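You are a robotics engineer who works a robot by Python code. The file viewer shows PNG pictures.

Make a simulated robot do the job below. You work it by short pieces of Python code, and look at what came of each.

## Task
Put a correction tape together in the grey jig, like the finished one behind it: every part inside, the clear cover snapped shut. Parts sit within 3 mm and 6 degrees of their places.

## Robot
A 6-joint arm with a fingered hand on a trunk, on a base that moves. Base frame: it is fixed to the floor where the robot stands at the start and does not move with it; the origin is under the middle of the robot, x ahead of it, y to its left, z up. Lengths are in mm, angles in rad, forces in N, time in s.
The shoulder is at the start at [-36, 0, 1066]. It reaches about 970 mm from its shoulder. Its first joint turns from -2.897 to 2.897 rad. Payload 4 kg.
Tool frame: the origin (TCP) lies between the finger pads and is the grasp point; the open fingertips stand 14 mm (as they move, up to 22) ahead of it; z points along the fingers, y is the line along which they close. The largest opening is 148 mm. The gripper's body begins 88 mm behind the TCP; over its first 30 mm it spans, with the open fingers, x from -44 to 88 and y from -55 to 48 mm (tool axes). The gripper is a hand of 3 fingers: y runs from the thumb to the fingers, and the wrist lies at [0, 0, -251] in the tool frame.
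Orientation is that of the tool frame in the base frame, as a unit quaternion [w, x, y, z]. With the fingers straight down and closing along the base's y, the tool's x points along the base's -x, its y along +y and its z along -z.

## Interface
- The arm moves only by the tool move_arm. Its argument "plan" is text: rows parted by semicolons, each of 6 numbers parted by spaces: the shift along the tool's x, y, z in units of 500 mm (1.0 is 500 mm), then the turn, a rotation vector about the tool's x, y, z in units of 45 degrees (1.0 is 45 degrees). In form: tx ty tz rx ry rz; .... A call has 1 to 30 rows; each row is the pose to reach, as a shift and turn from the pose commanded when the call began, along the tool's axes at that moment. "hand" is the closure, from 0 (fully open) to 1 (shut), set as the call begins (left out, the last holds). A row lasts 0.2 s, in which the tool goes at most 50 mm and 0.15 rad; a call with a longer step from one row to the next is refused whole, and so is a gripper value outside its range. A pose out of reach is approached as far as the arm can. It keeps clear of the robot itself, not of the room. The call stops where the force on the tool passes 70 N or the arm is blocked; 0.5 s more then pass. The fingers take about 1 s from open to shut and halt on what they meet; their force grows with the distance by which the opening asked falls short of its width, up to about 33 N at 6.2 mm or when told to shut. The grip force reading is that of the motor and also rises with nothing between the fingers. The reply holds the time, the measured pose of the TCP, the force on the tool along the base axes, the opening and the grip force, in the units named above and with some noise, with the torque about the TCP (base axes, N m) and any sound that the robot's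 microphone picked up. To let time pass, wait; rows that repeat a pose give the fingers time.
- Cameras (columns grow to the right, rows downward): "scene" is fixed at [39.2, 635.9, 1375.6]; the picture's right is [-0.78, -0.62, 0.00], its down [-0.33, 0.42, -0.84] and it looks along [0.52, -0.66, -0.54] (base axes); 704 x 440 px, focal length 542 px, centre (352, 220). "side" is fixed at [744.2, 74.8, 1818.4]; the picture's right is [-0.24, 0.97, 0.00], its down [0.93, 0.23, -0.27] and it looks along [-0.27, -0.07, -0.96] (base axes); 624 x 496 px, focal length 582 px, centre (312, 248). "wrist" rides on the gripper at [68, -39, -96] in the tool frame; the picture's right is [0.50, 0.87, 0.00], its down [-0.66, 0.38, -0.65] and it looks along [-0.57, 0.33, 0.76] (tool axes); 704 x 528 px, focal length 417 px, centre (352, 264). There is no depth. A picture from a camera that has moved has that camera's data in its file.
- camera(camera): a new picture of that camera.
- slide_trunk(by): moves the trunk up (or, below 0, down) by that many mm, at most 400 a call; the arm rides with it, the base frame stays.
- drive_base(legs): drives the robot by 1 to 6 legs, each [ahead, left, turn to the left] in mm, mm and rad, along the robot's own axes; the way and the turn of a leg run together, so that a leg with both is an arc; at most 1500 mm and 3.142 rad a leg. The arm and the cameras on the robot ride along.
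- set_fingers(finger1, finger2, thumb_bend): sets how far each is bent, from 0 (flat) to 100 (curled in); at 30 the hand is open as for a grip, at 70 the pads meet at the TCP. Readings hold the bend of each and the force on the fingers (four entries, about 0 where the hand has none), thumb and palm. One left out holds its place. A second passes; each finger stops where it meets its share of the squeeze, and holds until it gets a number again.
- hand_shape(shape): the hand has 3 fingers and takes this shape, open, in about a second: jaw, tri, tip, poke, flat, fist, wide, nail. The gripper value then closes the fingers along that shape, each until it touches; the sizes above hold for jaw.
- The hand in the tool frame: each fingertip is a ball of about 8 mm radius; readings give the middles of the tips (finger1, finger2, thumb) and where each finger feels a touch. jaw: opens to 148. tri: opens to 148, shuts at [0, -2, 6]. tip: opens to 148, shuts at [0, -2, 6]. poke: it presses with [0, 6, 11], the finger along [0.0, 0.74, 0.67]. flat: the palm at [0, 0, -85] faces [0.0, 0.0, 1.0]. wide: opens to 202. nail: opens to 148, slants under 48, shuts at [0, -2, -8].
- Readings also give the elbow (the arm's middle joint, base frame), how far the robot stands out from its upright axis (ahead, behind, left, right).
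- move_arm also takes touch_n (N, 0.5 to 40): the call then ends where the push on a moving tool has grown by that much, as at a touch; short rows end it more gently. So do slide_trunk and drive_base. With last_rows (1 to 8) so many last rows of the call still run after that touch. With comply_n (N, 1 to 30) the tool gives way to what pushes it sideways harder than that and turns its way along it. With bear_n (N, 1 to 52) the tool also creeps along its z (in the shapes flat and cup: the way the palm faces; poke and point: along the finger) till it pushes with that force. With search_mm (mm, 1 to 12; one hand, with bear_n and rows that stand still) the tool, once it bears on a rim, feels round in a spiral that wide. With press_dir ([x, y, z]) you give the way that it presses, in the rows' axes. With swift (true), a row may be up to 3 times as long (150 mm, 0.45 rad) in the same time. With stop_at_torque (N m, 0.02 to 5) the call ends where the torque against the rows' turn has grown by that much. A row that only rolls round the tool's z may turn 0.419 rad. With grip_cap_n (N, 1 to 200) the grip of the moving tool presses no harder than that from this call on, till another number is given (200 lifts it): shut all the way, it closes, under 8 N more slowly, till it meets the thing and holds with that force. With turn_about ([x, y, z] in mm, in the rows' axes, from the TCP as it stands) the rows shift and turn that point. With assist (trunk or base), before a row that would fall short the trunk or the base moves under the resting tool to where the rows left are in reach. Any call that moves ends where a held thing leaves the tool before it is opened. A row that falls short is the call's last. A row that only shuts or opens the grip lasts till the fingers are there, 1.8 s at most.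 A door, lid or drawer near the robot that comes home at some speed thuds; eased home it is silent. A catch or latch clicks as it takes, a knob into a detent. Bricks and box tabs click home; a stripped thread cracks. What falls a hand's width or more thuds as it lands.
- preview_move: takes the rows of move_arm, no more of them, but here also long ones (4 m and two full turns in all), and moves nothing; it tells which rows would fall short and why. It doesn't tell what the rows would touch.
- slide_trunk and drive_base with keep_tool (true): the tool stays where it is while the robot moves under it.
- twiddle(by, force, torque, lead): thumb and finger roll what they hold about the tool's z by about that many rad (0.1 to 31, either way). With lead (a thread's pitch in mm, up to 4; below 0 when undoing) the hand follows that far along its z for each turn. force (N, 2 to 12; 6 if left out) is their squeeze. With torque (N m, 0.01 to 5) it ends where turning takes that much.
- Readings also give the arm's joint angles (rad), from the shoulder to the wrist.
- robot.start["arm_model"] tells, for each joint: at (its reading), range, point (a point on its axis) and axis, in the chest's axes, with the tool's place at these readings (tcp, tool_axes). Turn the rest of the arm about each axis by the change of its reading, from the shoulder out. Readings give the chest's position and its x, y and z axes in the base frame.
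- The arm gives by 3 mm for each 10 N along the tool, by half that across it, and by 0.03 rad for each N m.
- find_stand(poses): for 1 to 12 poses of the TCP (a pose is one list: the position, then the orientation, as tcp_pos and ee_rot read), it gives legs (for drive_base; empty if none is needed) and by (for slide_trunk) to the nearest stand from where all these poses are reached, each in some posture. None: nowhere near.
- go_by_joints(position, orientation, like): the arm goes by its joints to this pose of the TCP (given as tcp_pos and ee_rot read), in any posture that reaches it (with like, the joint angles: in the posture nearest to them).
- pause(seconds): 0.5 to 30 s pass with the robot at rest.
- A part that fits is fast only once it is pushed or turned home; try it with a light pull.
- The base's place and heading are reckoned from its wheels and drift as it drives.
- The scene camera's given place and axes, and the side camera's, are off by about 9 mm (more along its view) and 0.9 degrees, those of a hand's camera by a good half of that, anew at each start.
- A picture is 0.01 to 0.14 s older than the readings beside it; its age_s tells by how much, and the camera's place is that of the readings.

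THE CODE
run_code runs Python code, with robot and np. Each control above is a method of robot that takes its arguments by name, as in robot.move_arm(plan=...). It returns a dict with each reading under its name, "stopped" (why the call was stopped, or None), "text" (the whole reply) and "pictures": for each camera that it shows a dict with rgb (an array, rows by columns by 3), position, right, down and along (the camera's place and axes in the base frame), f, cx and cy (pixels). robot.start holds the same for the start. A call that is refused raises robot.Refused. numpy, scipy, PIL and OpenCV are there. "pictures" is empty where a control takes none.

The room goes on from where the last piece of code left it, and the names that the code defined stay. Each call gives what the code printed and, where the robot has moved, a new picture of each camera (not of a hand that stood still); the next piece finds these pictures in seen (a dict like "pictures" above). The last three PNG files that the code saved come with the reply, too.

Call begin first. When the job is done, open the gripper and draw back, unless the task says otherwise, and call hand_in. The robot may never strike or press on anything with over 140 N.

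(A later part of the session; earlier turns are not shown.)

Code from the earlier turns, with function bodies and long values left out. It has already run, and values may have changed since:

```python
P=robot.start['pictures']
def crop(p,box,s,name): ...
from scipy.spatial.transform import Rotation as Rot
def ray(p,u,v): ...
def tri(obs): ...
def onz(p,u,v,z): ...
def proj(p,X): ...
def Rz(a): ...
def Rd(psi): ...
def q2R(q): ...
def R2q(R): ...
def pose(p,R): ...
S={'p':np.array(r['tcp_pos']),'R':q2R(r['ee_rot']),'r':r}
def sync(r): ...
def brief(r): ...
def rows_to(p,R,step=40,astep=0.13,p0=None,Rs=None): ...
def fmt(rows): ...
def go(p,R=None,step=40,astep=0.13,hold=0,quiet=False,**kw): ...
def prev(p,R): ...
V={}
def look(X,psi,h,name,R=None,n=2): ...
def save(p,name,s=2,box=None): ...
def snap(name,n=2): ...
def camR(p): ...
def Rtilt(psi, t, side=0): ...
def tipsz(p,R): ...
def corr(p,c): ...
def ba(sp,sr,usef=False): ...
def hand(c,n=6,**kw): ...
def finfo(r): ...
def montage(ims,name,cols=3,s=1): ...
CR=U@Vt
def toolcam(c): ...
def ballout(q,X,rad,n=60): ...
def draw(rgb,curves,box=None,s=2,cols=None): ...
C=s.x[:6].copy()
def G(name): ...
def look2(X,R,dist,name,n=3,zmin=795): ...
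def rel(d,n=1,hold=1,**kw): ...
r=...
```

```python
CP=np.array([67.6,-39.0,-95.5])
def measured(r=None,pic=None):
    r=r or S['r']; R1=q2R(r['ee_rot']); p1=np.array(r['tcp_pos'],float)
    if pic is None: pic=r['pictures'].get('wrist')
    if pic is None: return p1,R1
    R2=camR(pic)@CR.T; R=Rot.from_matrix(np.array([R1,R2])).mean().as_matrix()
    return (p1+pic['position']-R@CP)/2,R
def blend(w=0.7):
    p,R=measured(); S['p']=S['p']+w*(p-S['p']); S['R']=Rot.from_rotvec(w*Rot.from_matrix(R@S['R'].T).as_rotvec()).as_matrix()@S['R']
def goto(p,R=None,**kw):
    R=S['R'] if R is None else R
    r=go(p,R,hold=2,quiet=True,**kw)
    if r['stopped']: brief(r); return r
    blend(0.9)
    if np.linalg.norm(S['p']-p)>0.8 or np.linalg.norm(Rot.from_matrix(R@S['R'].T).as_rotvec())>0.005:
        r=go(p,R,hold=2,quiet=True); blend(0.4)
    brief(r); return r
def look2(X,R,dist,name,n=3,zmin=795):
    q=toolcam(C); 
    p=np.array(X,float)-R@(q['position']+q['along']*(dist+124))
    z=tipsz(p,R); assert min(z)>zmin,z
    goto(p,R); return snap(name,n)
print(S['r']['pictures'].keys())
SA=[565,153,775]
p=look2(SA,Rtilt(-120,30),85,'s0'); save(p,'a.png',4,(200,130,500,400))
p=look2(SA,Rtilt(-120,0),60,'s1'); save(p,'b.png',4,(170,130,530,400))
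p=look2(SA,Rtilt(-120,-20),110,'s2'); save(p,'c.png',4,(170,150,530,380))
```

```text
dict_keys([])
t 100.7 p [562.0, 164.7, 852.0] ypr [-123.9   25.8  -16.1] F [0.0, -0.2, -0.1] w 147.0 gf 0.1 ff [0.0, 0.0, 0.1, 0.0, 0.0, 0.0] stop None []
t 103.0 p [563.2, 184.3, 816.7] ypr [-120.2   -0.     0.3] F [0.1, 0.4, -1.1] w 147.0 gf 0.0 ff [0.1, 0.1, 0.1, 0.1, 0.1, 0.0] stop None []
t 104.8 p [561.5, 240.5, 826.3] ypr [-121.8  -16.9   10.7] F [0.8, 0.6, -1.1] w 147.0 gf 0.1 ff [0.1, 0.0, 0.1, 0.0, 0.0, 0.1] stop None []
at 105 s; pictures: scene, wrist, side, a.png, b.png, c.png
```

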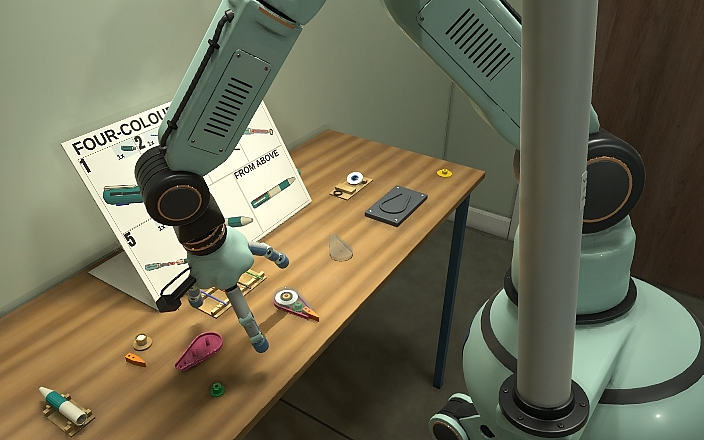

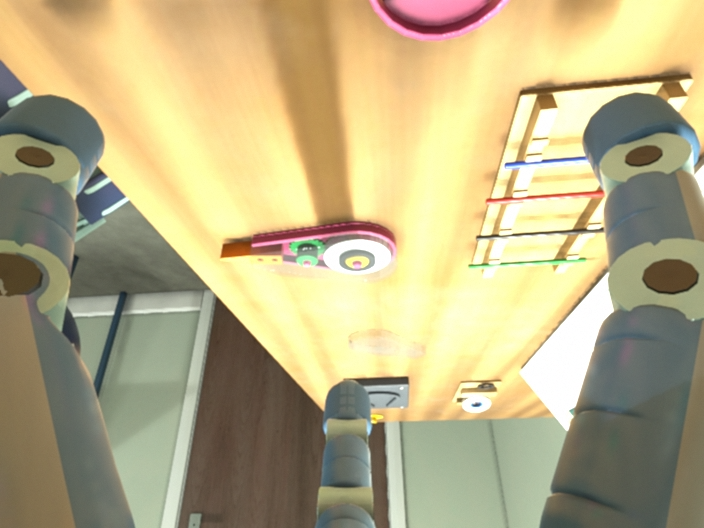

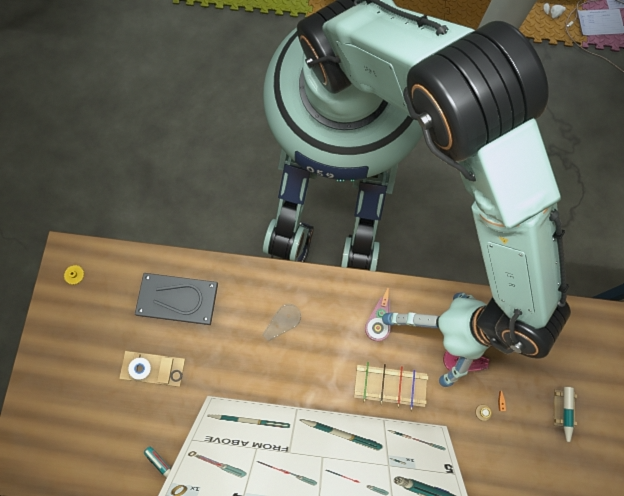

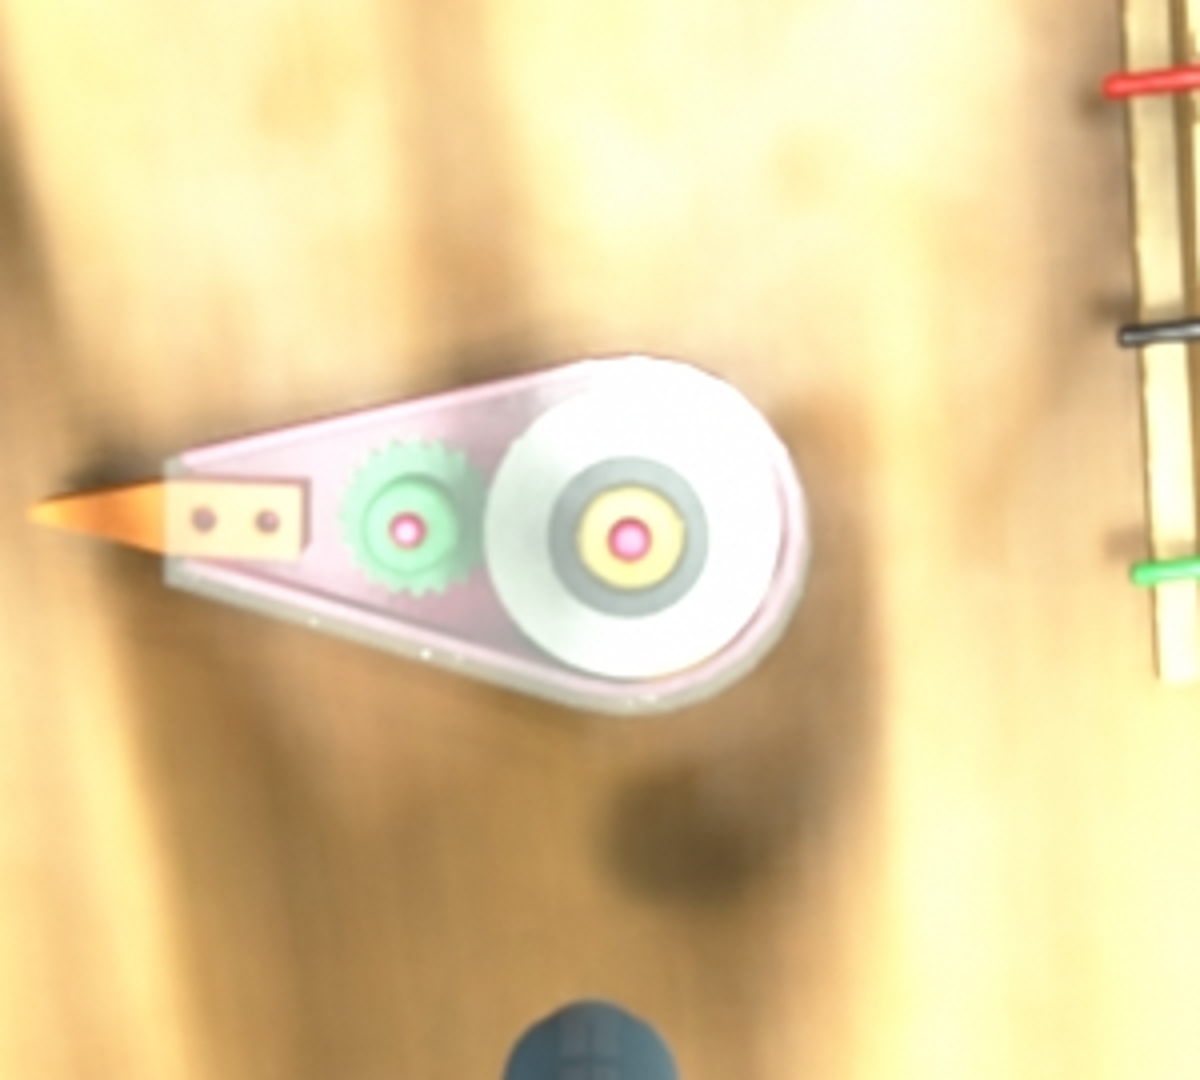

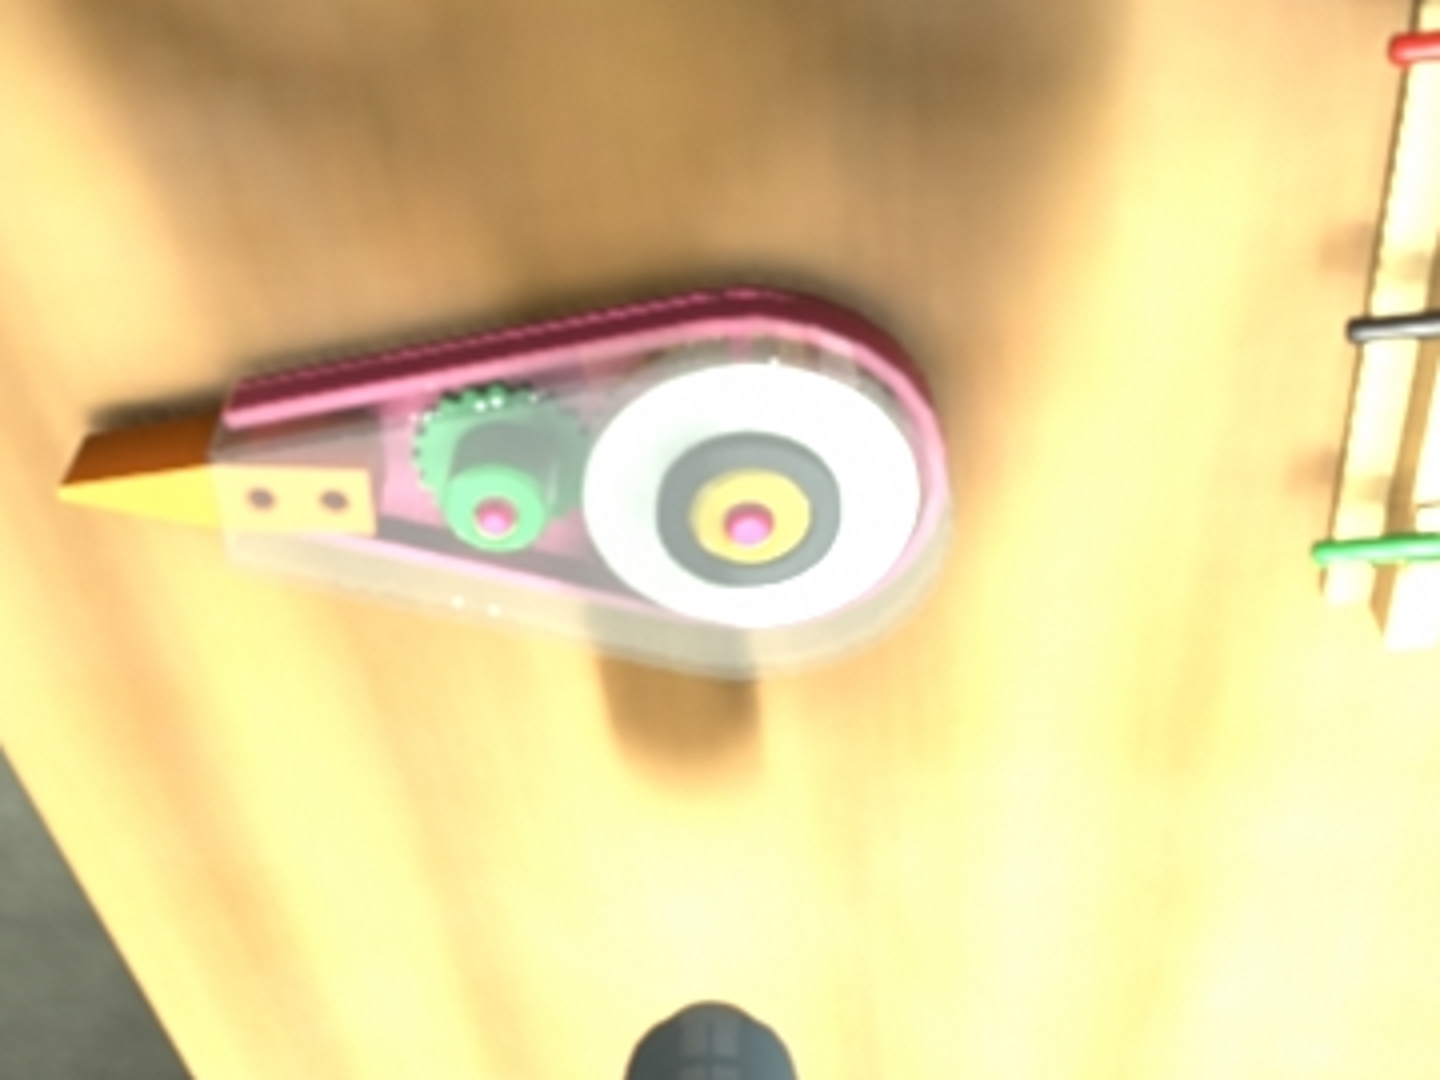

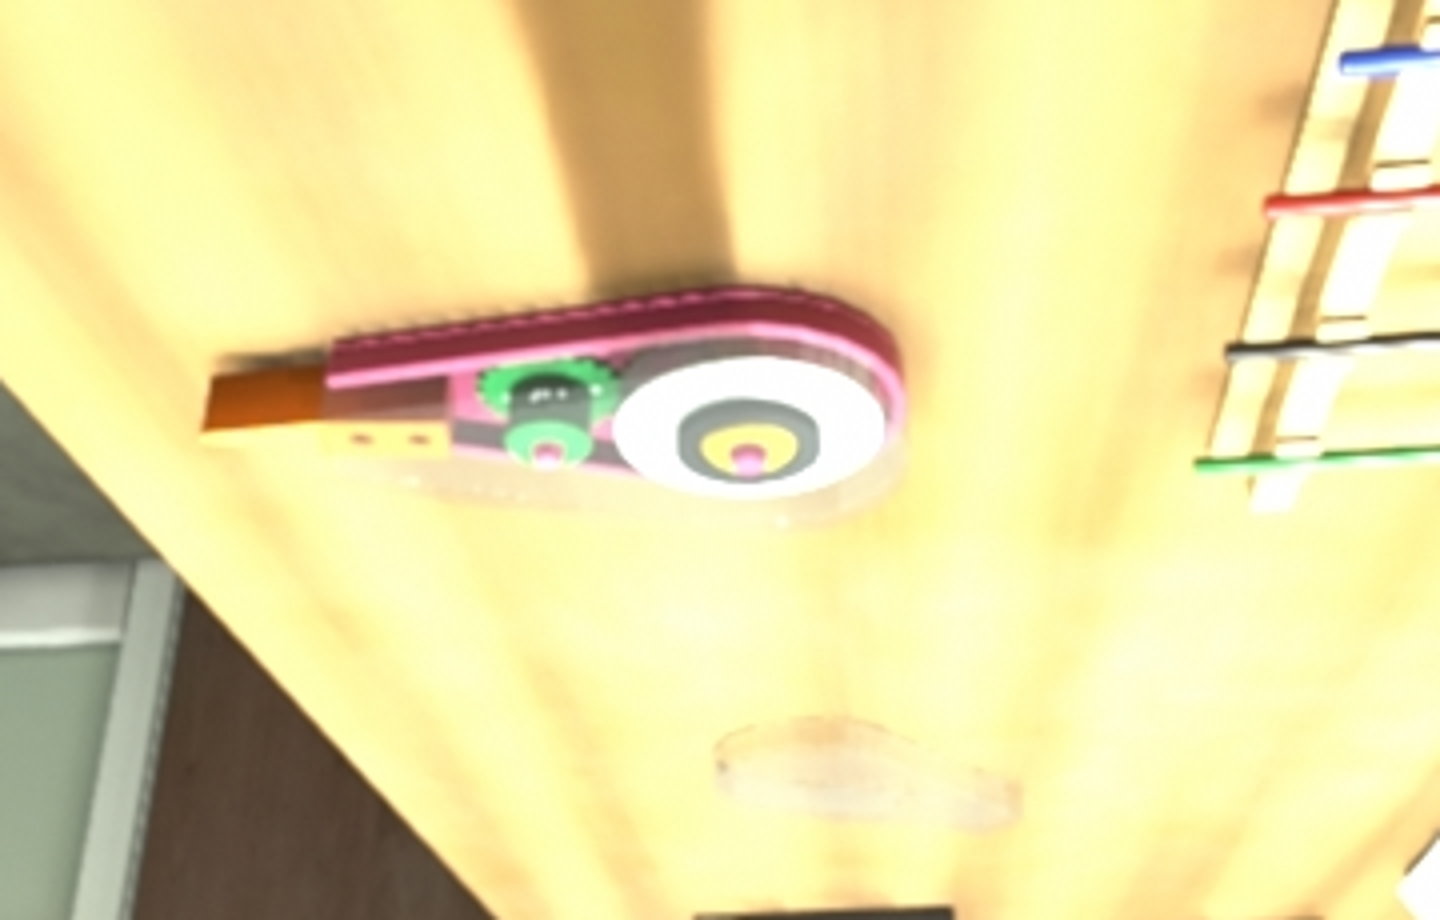

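```python
montage([V[k]['rgb'] for k in ('s0','s1','s2')],'a.png',3,0.75)
print('shell then',onz(P['scene'],249,336,765),'now',onz(seen['scene'],207,345,765))
for k in ('s0','s1','s2'):
    p=V[k]; print(k,[ (p['cmd_p']+p['cmd_R']@np.array(t)).round(0) for t in p['last']['fingertips']]); print(p['last']['text'].split('chest axes')[1])
goto(S['p']+[0,0,70],Rd(-120))
p=snap('sh_after'); 
crop(robot.camera(camera='scene')['pictures']['scene'],(100,260,360,420),5,'b.png')
```

```text
shell then [550.8  250.28 765.  ] now [587.11 303.67 765.  ]
s0 [array([633., 203., 868.]), array([562.,  97., 806.]), array([492., 203., 868.])]
: [[0.9852, 0.0002, -0.1717], [-0.0002, 1.0, 0.0], [0.1717, 0.0001, 0.9852]]
s1 [array([634., 226., 811.]), array([562., 103., 811.]), array([492., 226., 811.])]
: [[0.9851, 0.0002, -0.1717], [-0.0002, 1.0, 0.0], [0.1717, 0.0, 0.9851]]
s2 [array([633., 277., 808.]), array([562., 162., 850.]), array([492., 278., 807.])]
: [[0.9852, 0.0002, -0.1716], [-0.0002, 1.0, 0.0], [0.1716, 0.0001, 0.9852]]
t 106.6 p [561.9, 238.6, 896.3] ypr [-120.    -0.2    0. ] F [-0.2, 0.8, -0.2] w 147.0 gf 0.1 ff [0.1, 0.0, 0.1, 0.0, 0.0, 0.0] stop None []
at 107 s; pictures: scene, wrist, side, a.png, b.png
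```

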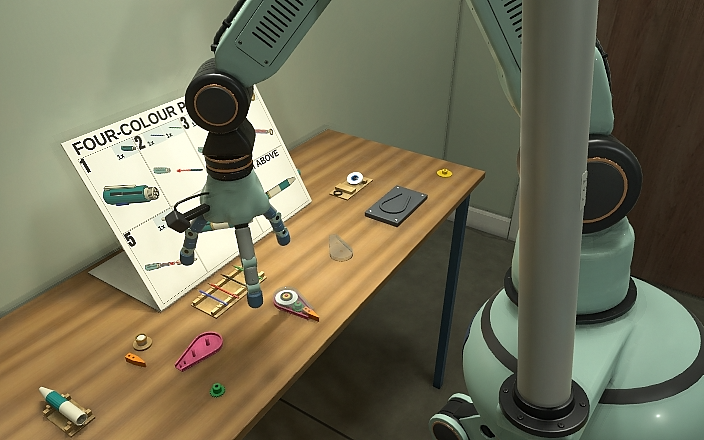

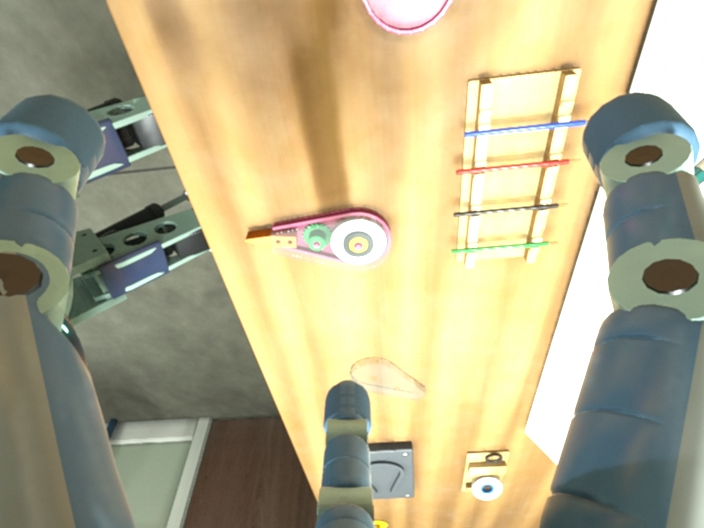

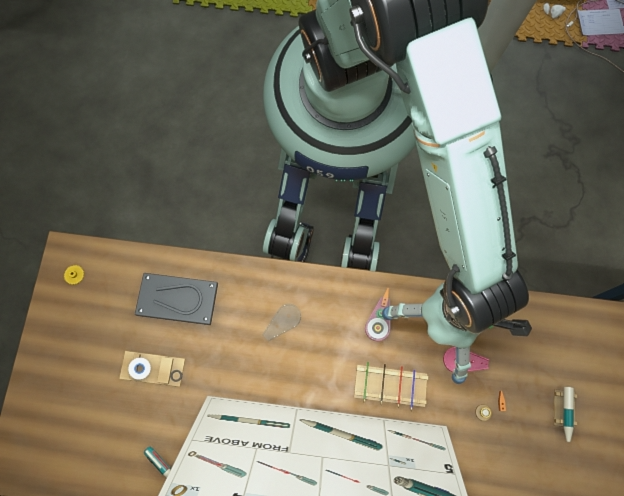

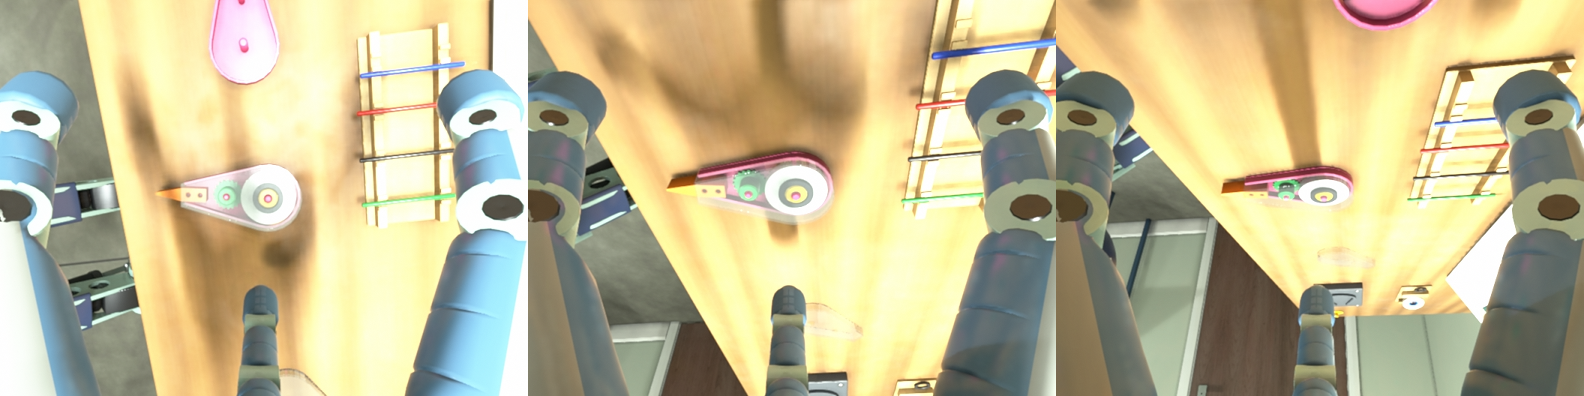

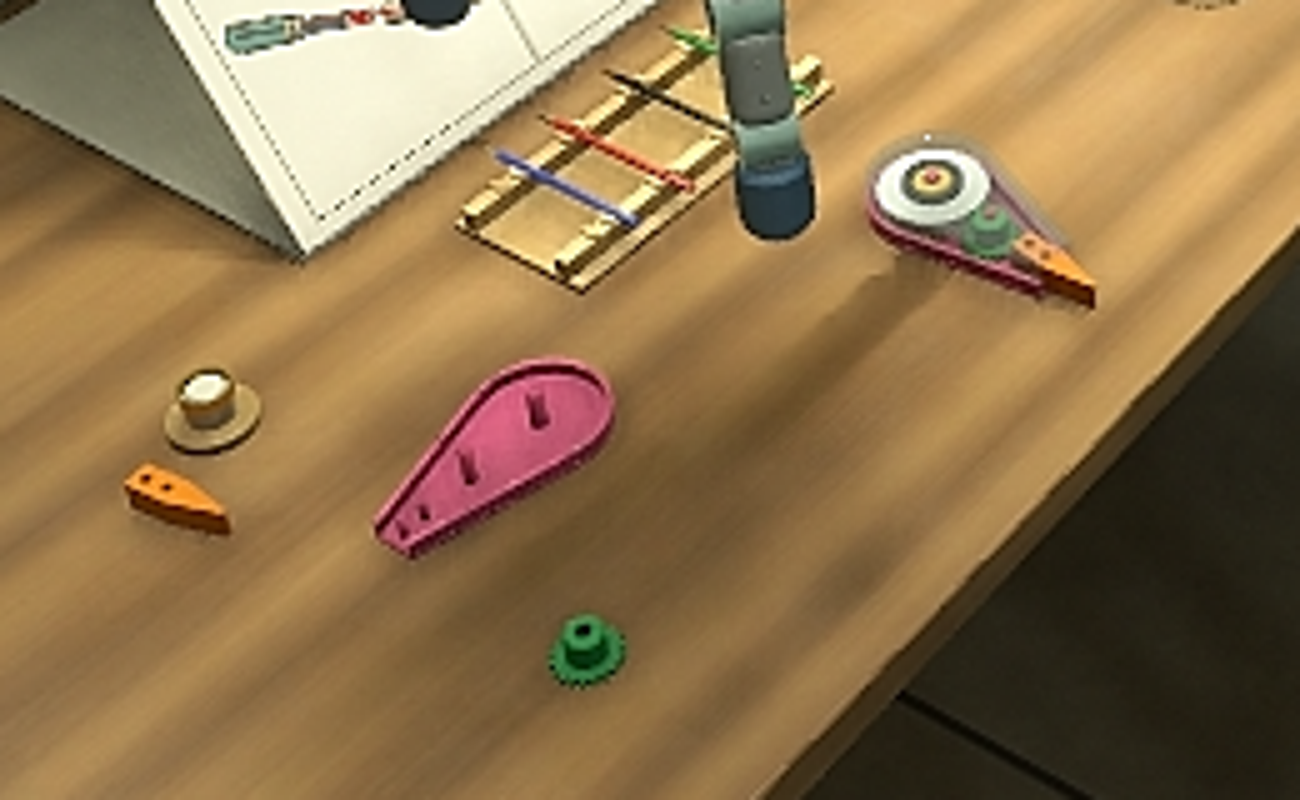

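```python
SH=[588,320,768]
p=look2(SH,Rtilt(-120,30),95,'h0'); save(p,'a.png',4,(200,130,500,400))
p=look2(SH,Rtilt(-30,0),70,'h1'); save(p,'b.png',4,(170,130,530,400))
p=look2(SH,Rtilt(30,0),70,'h2'); save(p,'c.png',4,(170,130,530,400))
```

```text
t 108.8 p [583.4, 335.3, 855.5] ypr [-123.8   25.7  -16.1] F [0.6, 0.3, -0.2] w 147.0 gf 0.1 ff [0.0, 0.0, 0.0, 0.0, 0.0, 0.1] stop None []
t 112.6 p [548.9, 317.8, 815.9] ypr [-29.8  -0.3   0.2] F [0.2, 0.2, 0.4] w 147.0 gf 0.0 ff [0.0, 0.0, 0.0, 0.1, 0.1, 0.0] stop None []
t 115.6 p [570.5, 284.1, 816.9] ypr [29.8 -0.1 -0.1] F [-0.5, -0.3, 0.6] w 147.0 gf 0.1 ff [0.0, 0.0, 0.0, 0.0, 0.0, 0.1] stop None []
at 116 s; pictures: scene, wrist, side, a.png, b.png, c.png
```

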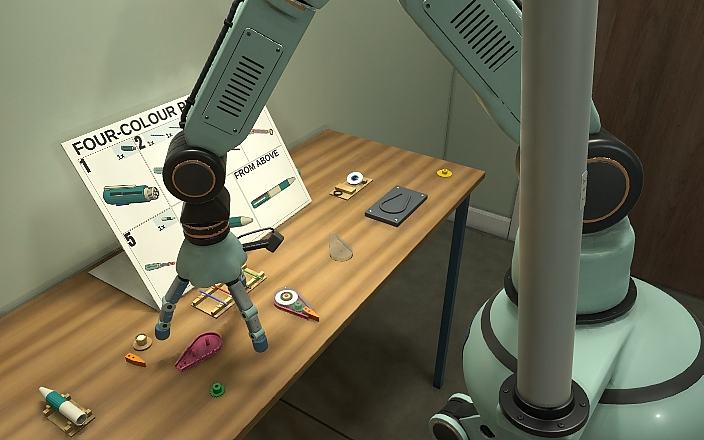

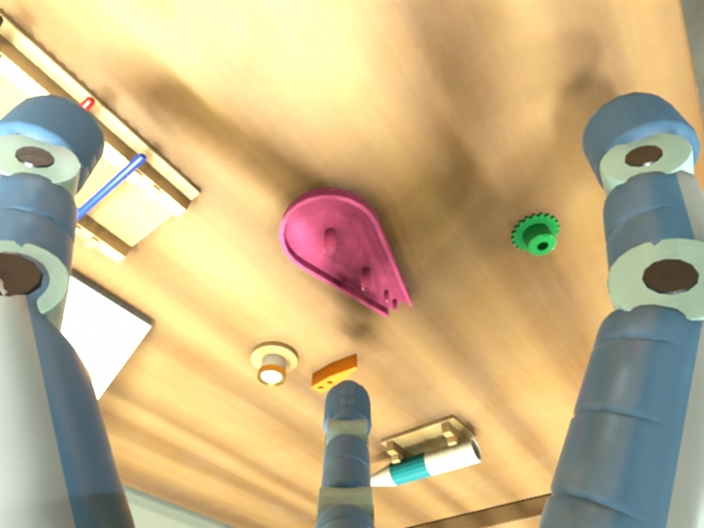

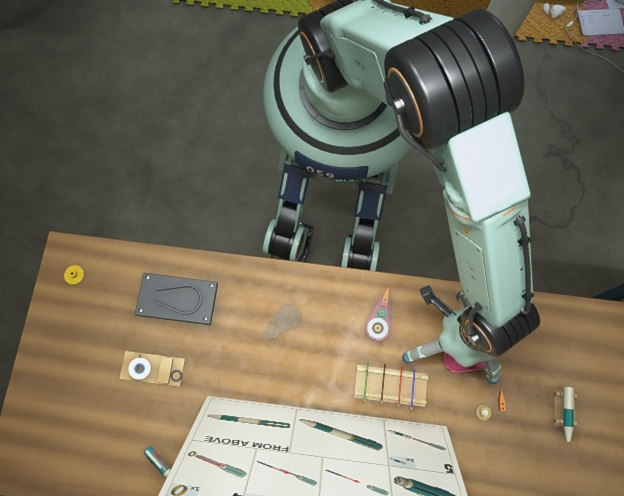

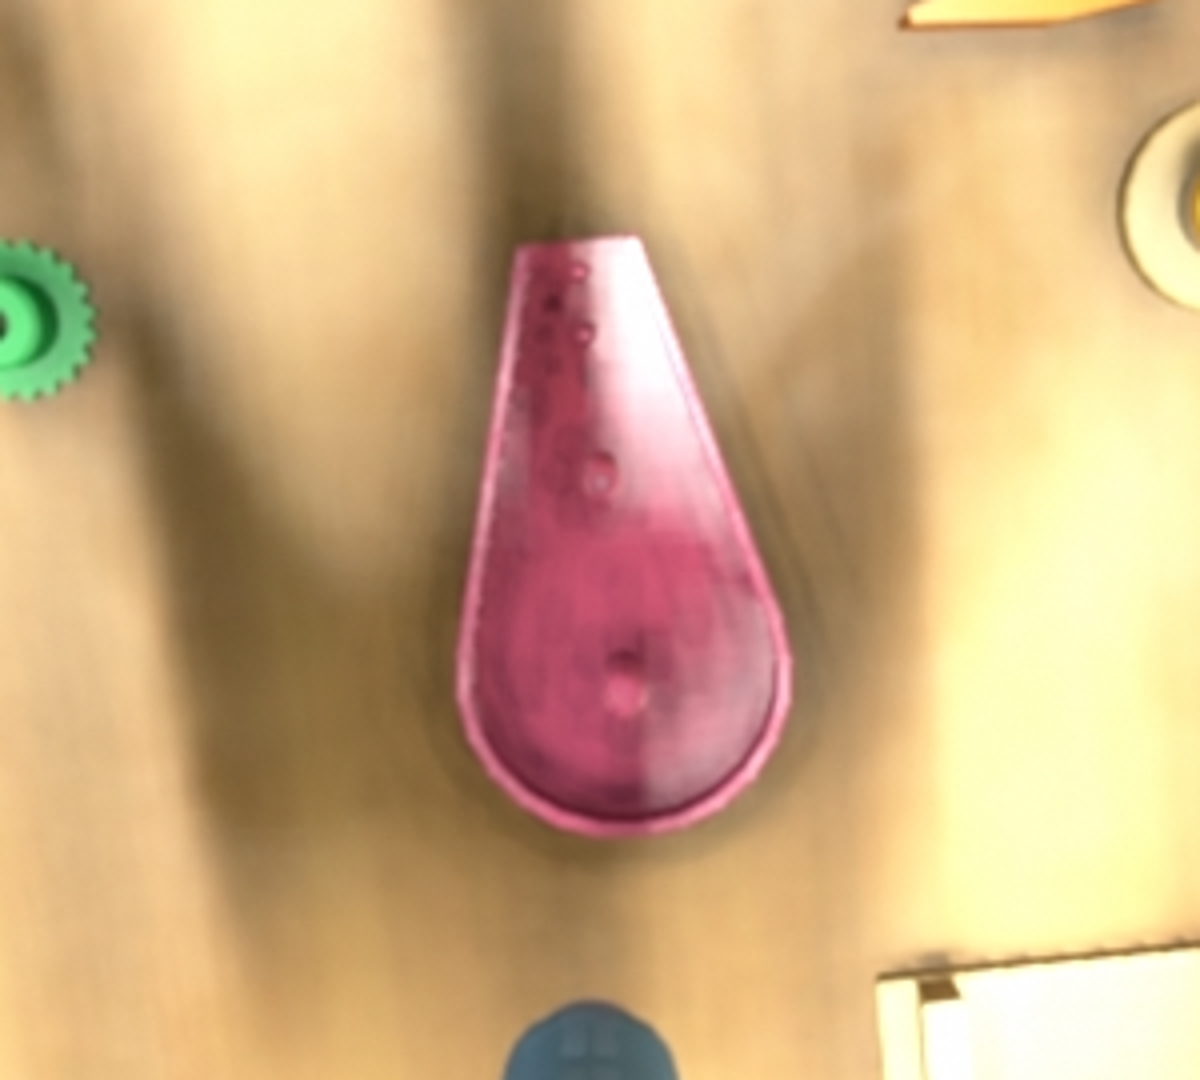

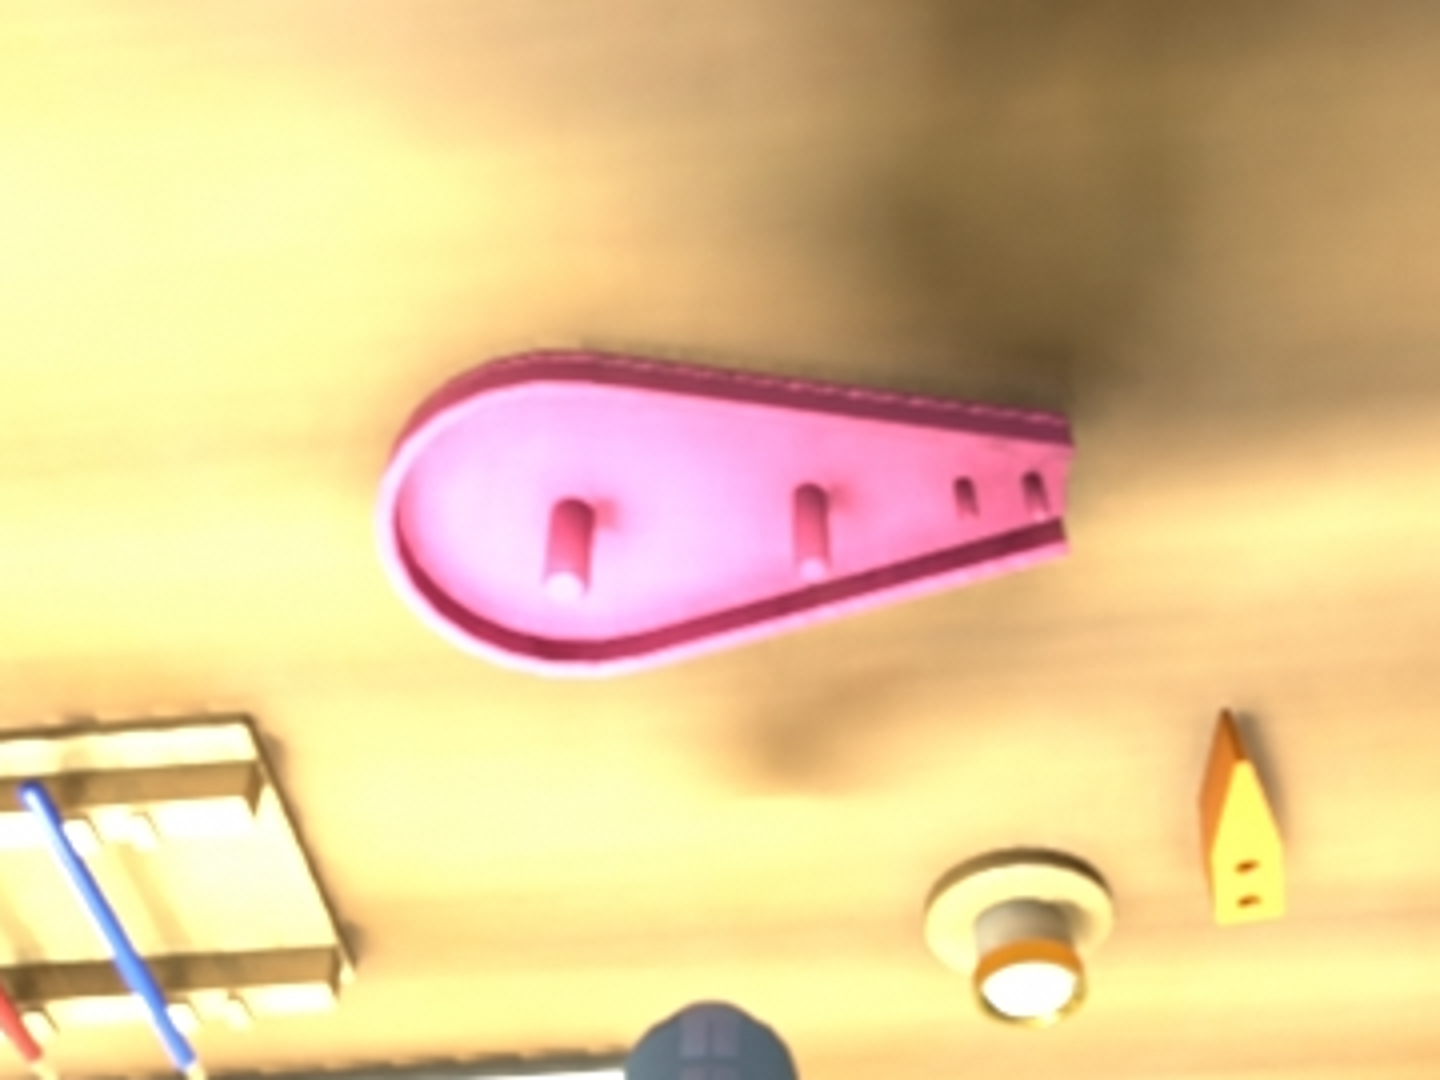

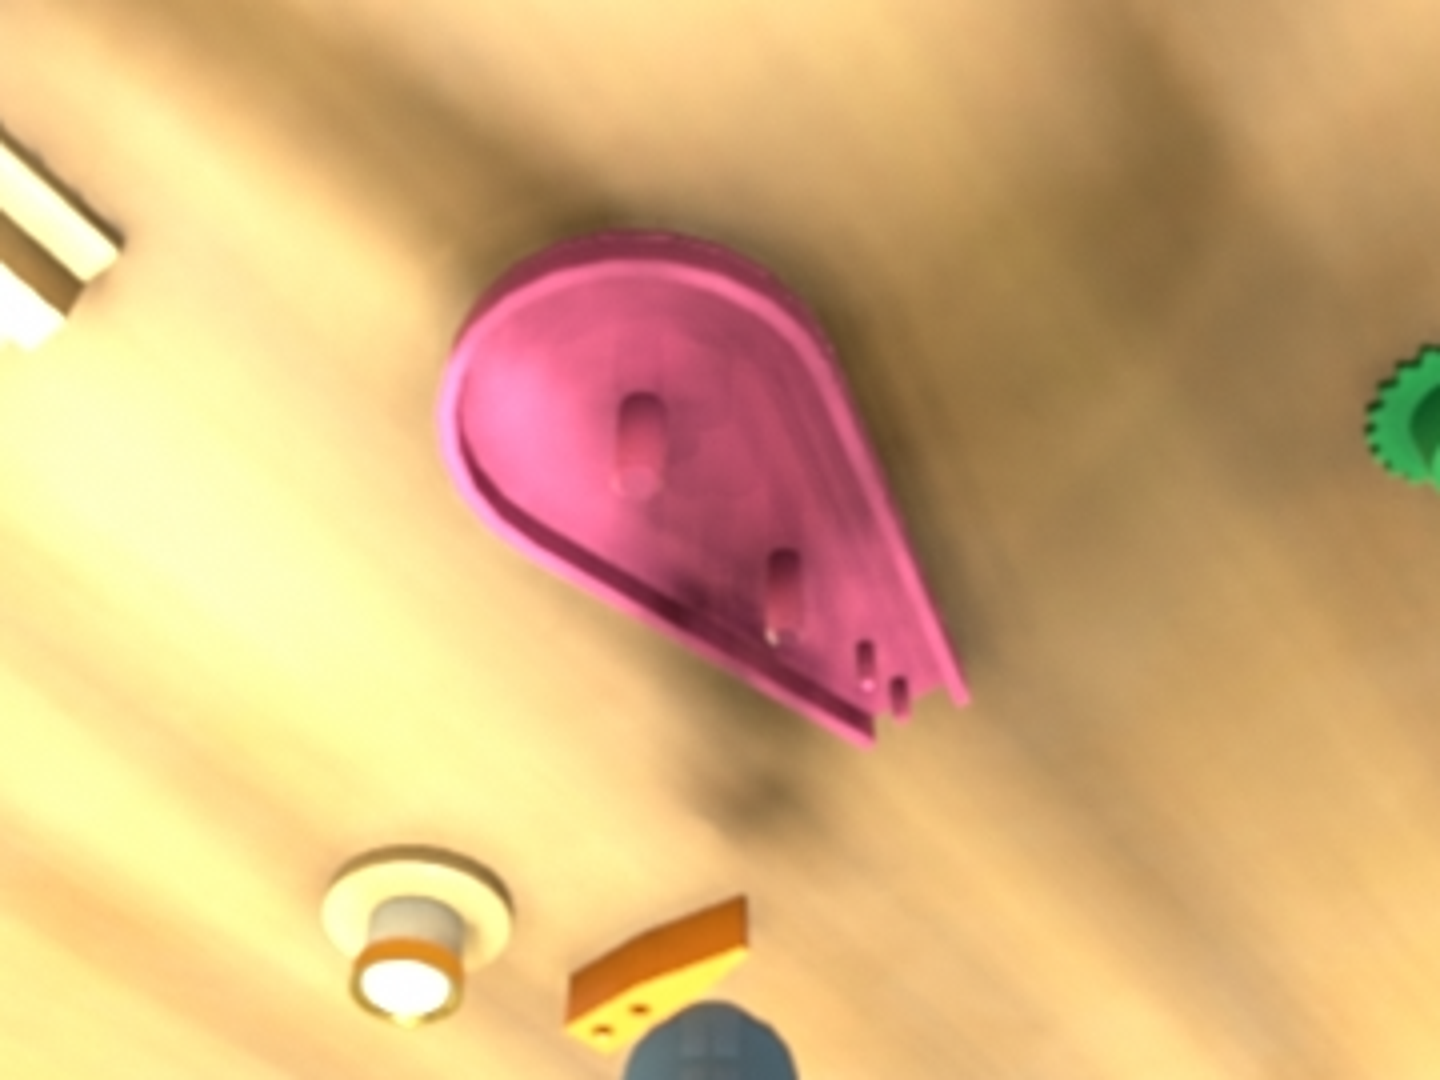

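```python
def T(*obs):
    return tri([(G(k),o[0]+u/o[2],o[1]+v/o[2]) for k,o,(u,v) in obs])
oa=(200,130,4);ob=(170,130,4);oc=(170,150,4)
F={'big':[(624,692),(565,583),(636,481)],'small':[(598,481),(812,567),(786,633)],'pin1':[(584,333),(967,516),(867,686)],'pin2':[(579,270),(1038,513),(901,718)],
'c_near':[(517,246),(1074,445),(970,702)],'c_far':[(640,236),(1068,553),(871,748)]}
FS={}
for k,v in F.items():
    x,e=T(('h0',oa,v[0]),('h1',ob,v[1]),('h2',ob,v[2])); FS[k]=x; print(k,x,e,np.linalg.norm((x-FS['big'])[:2]))
F={'big':[(629,540),(748,528),(748,462)],'small':[(406,531),(494,519),(546,458)],'h1':[(267,521),(334,499),(417,440)],'h2':[(203,519),(261,497),(361,439)],'nose':[(30,512),(60,491),(203,437)]}
FA={}
for k,v in F.items():
    x,e=T(('s0',oa,v[0]),('s1',ob,v[1]),('s2',oc,v[2])); FA[k]=x; print(k,x,e,np.linalg.norm((x-FA['big'])[:2]))
```

```text
big [591.18 302.44 774.  ] [0.89 0.66 0.29] 0.0
small [587.92 330.28 774.55] [0.94 0.79 0.2 ] 28.03258137039864
pin1 [586.09 348.45 768.21] [0.93 0.78 0.36] 46.29939443565158
pin2 [585.44 356.44 767.92] [0.96 0.72 0.29] 54.30474944181176
c_near [577.2  359.64 766.15] [1.28 0.85 0.49] 58.892286085293584
c_far [592.68 360.97 766.47] [1.55 0.82 0.94] 58.55773985674313
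big [568.23 153.28 774.04] [0.28 0.75 0.51] 0.0
small [539.93 154.5  773.76] [0.22 0.75 0.6 ] 28.32124699110047
h1 [521.81 155.4  771.17] [0.18 0.71 0.64] 46.4725246888635
h2 [513.75 155.68 771.11] [0.22 0.64 0.46] 54.53288563307374
nose [491.69 156.71 771.17] [0.21 0.53 0.36] 76.61914152046384
at 116 s; pictures: none, as the robot has not moved
```

```python
TP=[655,392,768]; GG=[512,349,768]
p=look2(TP,Rtilt(30,0),70,'t0'); a=draw(p['rgb'],[],(270,180,430,340),4)
p=look2(TP,Rtilt(-30,0),70,'t1'); b=draw(p['rgb'],[],(270,180,430,340),4)
p=look2(TP,Rtilt(-100,25),90,'t2'); c=draw(p['rgb'],[],(270,180,430,340),4)
montage([a,b,c],'a.png',3)
goto(S['p']+[0,0,20])
p=look2(GG,Rtilt(-120,25),90,'g0'); a=draw(p['rgb'],[],(270,180,430,340),4)
p=look2(GG,Rtilt(-120,0),70,'g1'); b=draw(p['rgb'],[],(270,180,430,340),4)
p=look2(GG,Rtilt(-200,0),70,'g2'); c=draw(p['rgb'],[],(270,180,430,340),4)
montage([a,b,c],'b.png',3)
```

```text
t 117.6 p [639.1, 357.0, 817.3] ypr [30.4 -0.1  0.3] F [-0.2, -0.1, -0.1] w 147.0 gf 0.1 ff [0.0, 0.0, 0.1, 0.0, 0.0, 0.0] stop None []
t 120.6 p [617.1, 389.4, 817.4] ypr [-29.9   0.1  -0. ] F [0.4, 0.1, -0.1] w 147.0 gf 0.1 ff [0.0, 0.0, 0.1, 0.0, 0.0, 0.0] stop None []
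t 123.1 p [644.7, 410.0, 848.2] ypr [-102.6   21.3  -13.3] F [0.4, -0.3, -0.4] w 147.0 gf 0.1 ff [0.0, 0.0, 0.0, 0.0, 0.1, 0.1] stop None []
t 124.6 p [644.1, 409.8, 867.8] ypr [-102.5   21.3  -13.2] F [-0.3, -0.9, 0.0] w 147.0 gf 0.0 ff [0.1, 0.1, 0.1, 0.0, 0.1, 0.0] stop None []
t 126.6 p [510.0, 368.5, 847.2] ypr [-122.8   21.6  -13.3] F [-0.2, 0.4, -0.3] w 147.0 gf 0.0 ff [0.1, 0.1, 0.1, 0.1, 0.0, 0.0] stop None []
t 128.0 p [508.4, 387.8, 816.7] ypr [-120.    -0.1    0.1] F [-0.1, -0.5, 0.8] w 147.0 gf 0.0 ff [0.0, 0.0, 0.0, 0.0, 0.0, 0.1] stop None []
t 130.7 p [550.5, 358.5, 816.3] ypr [160.1  -0.   -0.1] F [-0.1, -0.1, 1.0] w 147.0 gf 0.1 ff [0.1, 0.1, 0.0, 0.1, 0.0, 0.1] stop None []
at 131 s; pictures: scene, wrist, side, a.png, b.png
```

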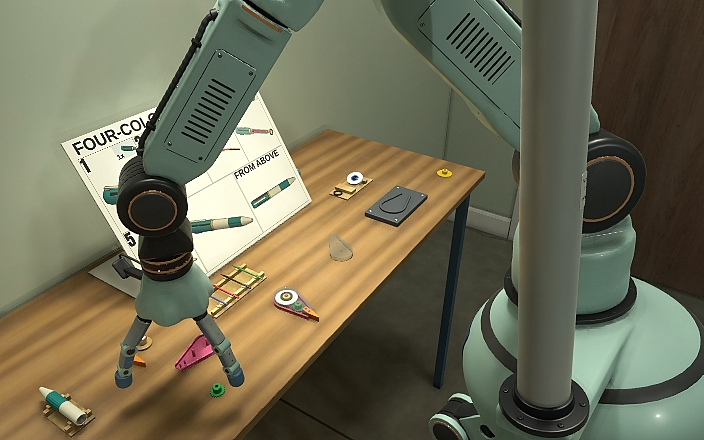

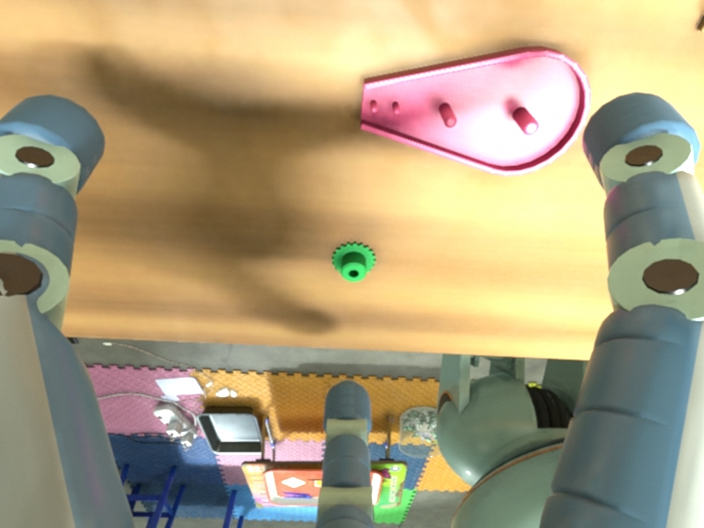

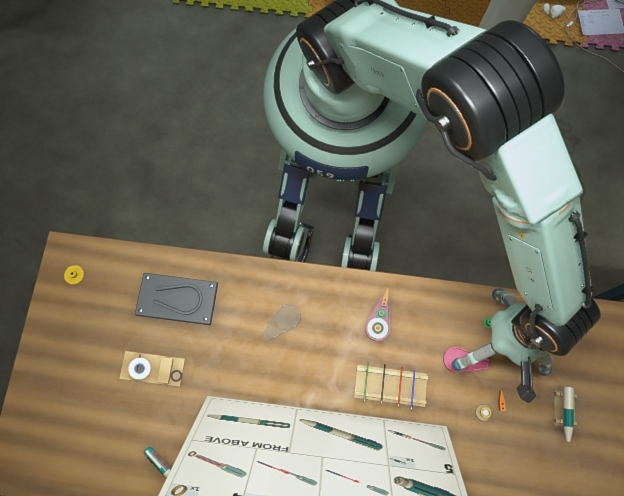

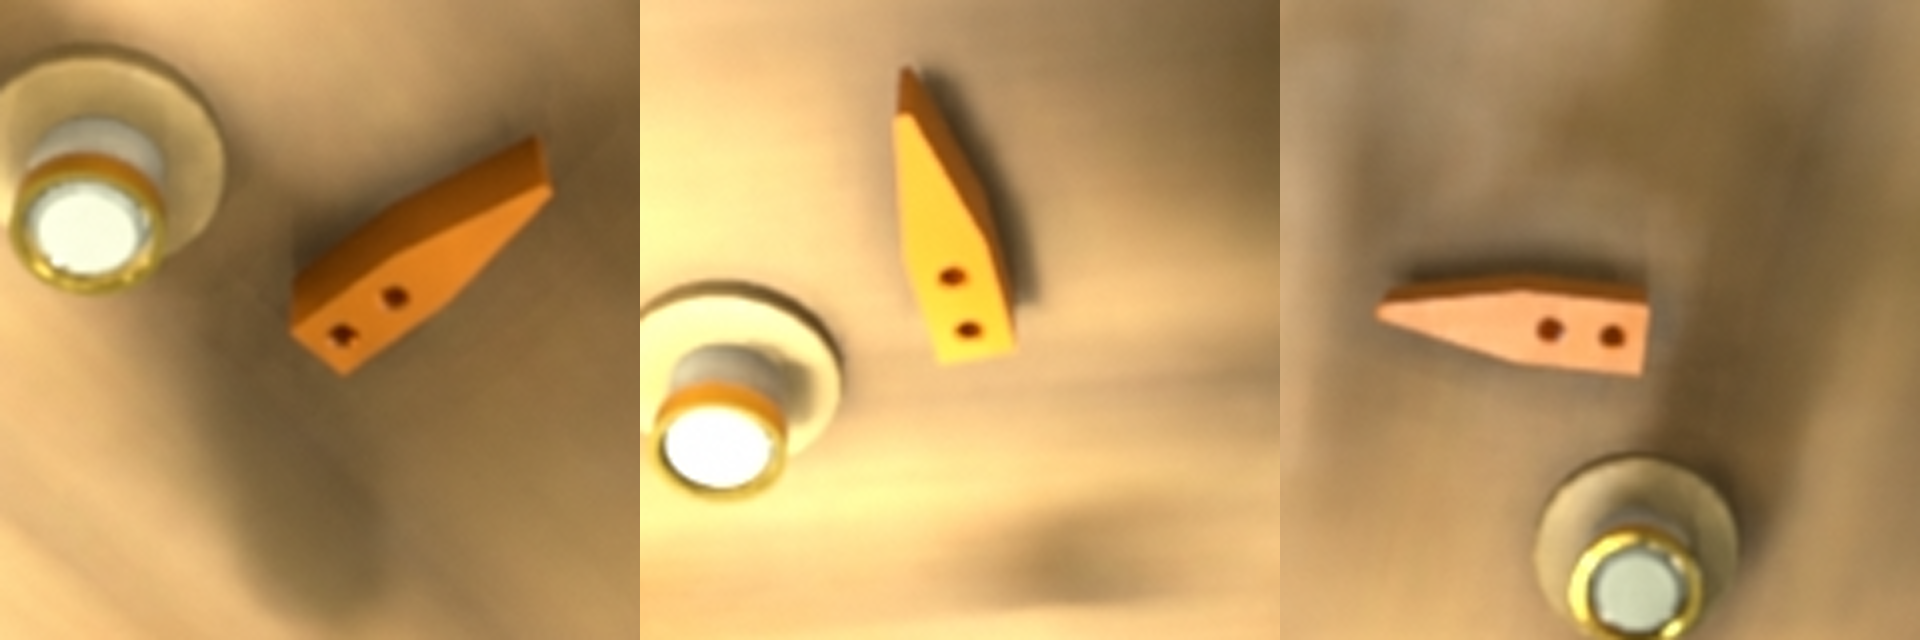

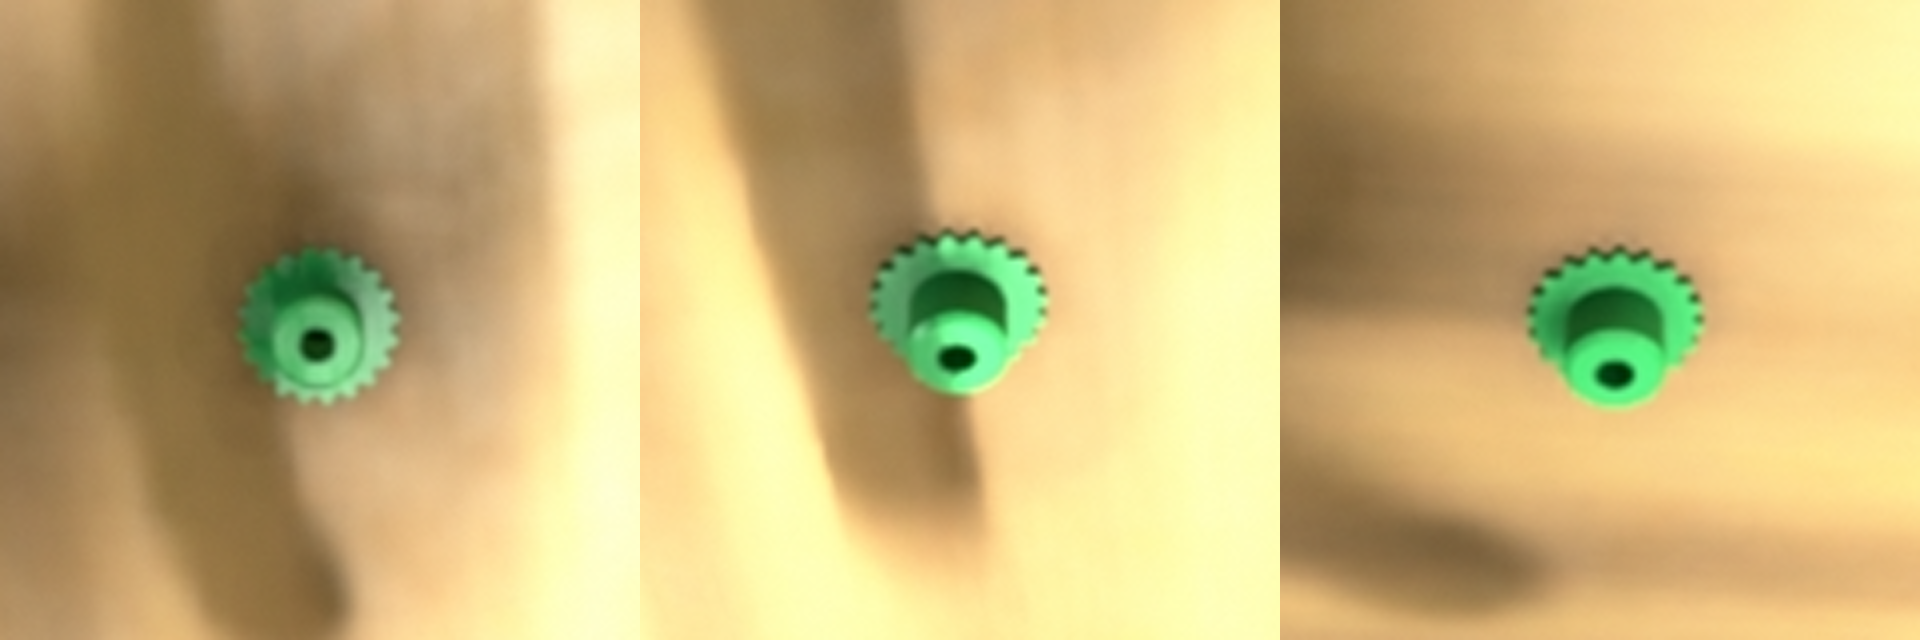

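```python
goto(S['p']+[0,0,50])
goto([560,100,880],Rd(-120))
CV=[595,-15,765]
p=look2(CV,Rtilt(-150,30),95,'c0'); save(p,'a.png',4,(200,130,500,400))
p=look2(CV,Rtilt(-150,0),70,'c1'); save(p,'b.png',4,(170,130,530,400))
p=look2(CV,Rtilt(-60,0),70,'c2'); save(p,'c.png',4,(170,130,530,400))
```

```text
t 132.3 p [551.2, 358.2, 865.9] ypr [160.1  -0.   -0.1] F [-0.2, 0.6, 0.0] w 147.0 gf 0.0 ff [0.0, 0.0, 0.0, 0.0, 0.0, 0.0] stop None []
t 135.7 p [559.6, 101.3, 878.5] ypr [-119.6   -0.5   -0.1] F [0.6, -0.2, -0.1] w 147.0 gf 0.0 ff [0.0, 0.0, 0.0, 0.0, 0.0, 0.1] stop None []
t 138.1 p [598.8, -1.0, 850.4] ypr [-153.8   25.6  -16. ] F [0.0, -0.1, 0.1] w 147.0 gf 0.1 ff [0.0, 0.0, 0.0, 0.0, 0.1, 0.1] stop None []
t 140.3 p [613.0, 18.9, 814.3] ypr [-149.9    0.1   -0.1] F [0.4, 0.1, -1.0] w 147.0 gf 0.1 ff [0.0, 0.0, 0.0, 0.1, 0.0, 0.1] stop None []
t 144.1 p [559.1, 2.1, 813.0] ypr [-60.    0.1  -0.3] F [0.3, 0.4, 0.0] w 147.0 gf 0.1 ff [0.0, 0.0, 0.0, 0.0, 0.0, 0.1] stop None []
at 144 s; pictures: scene, wrist, side, a.png, b.png, c.png
```

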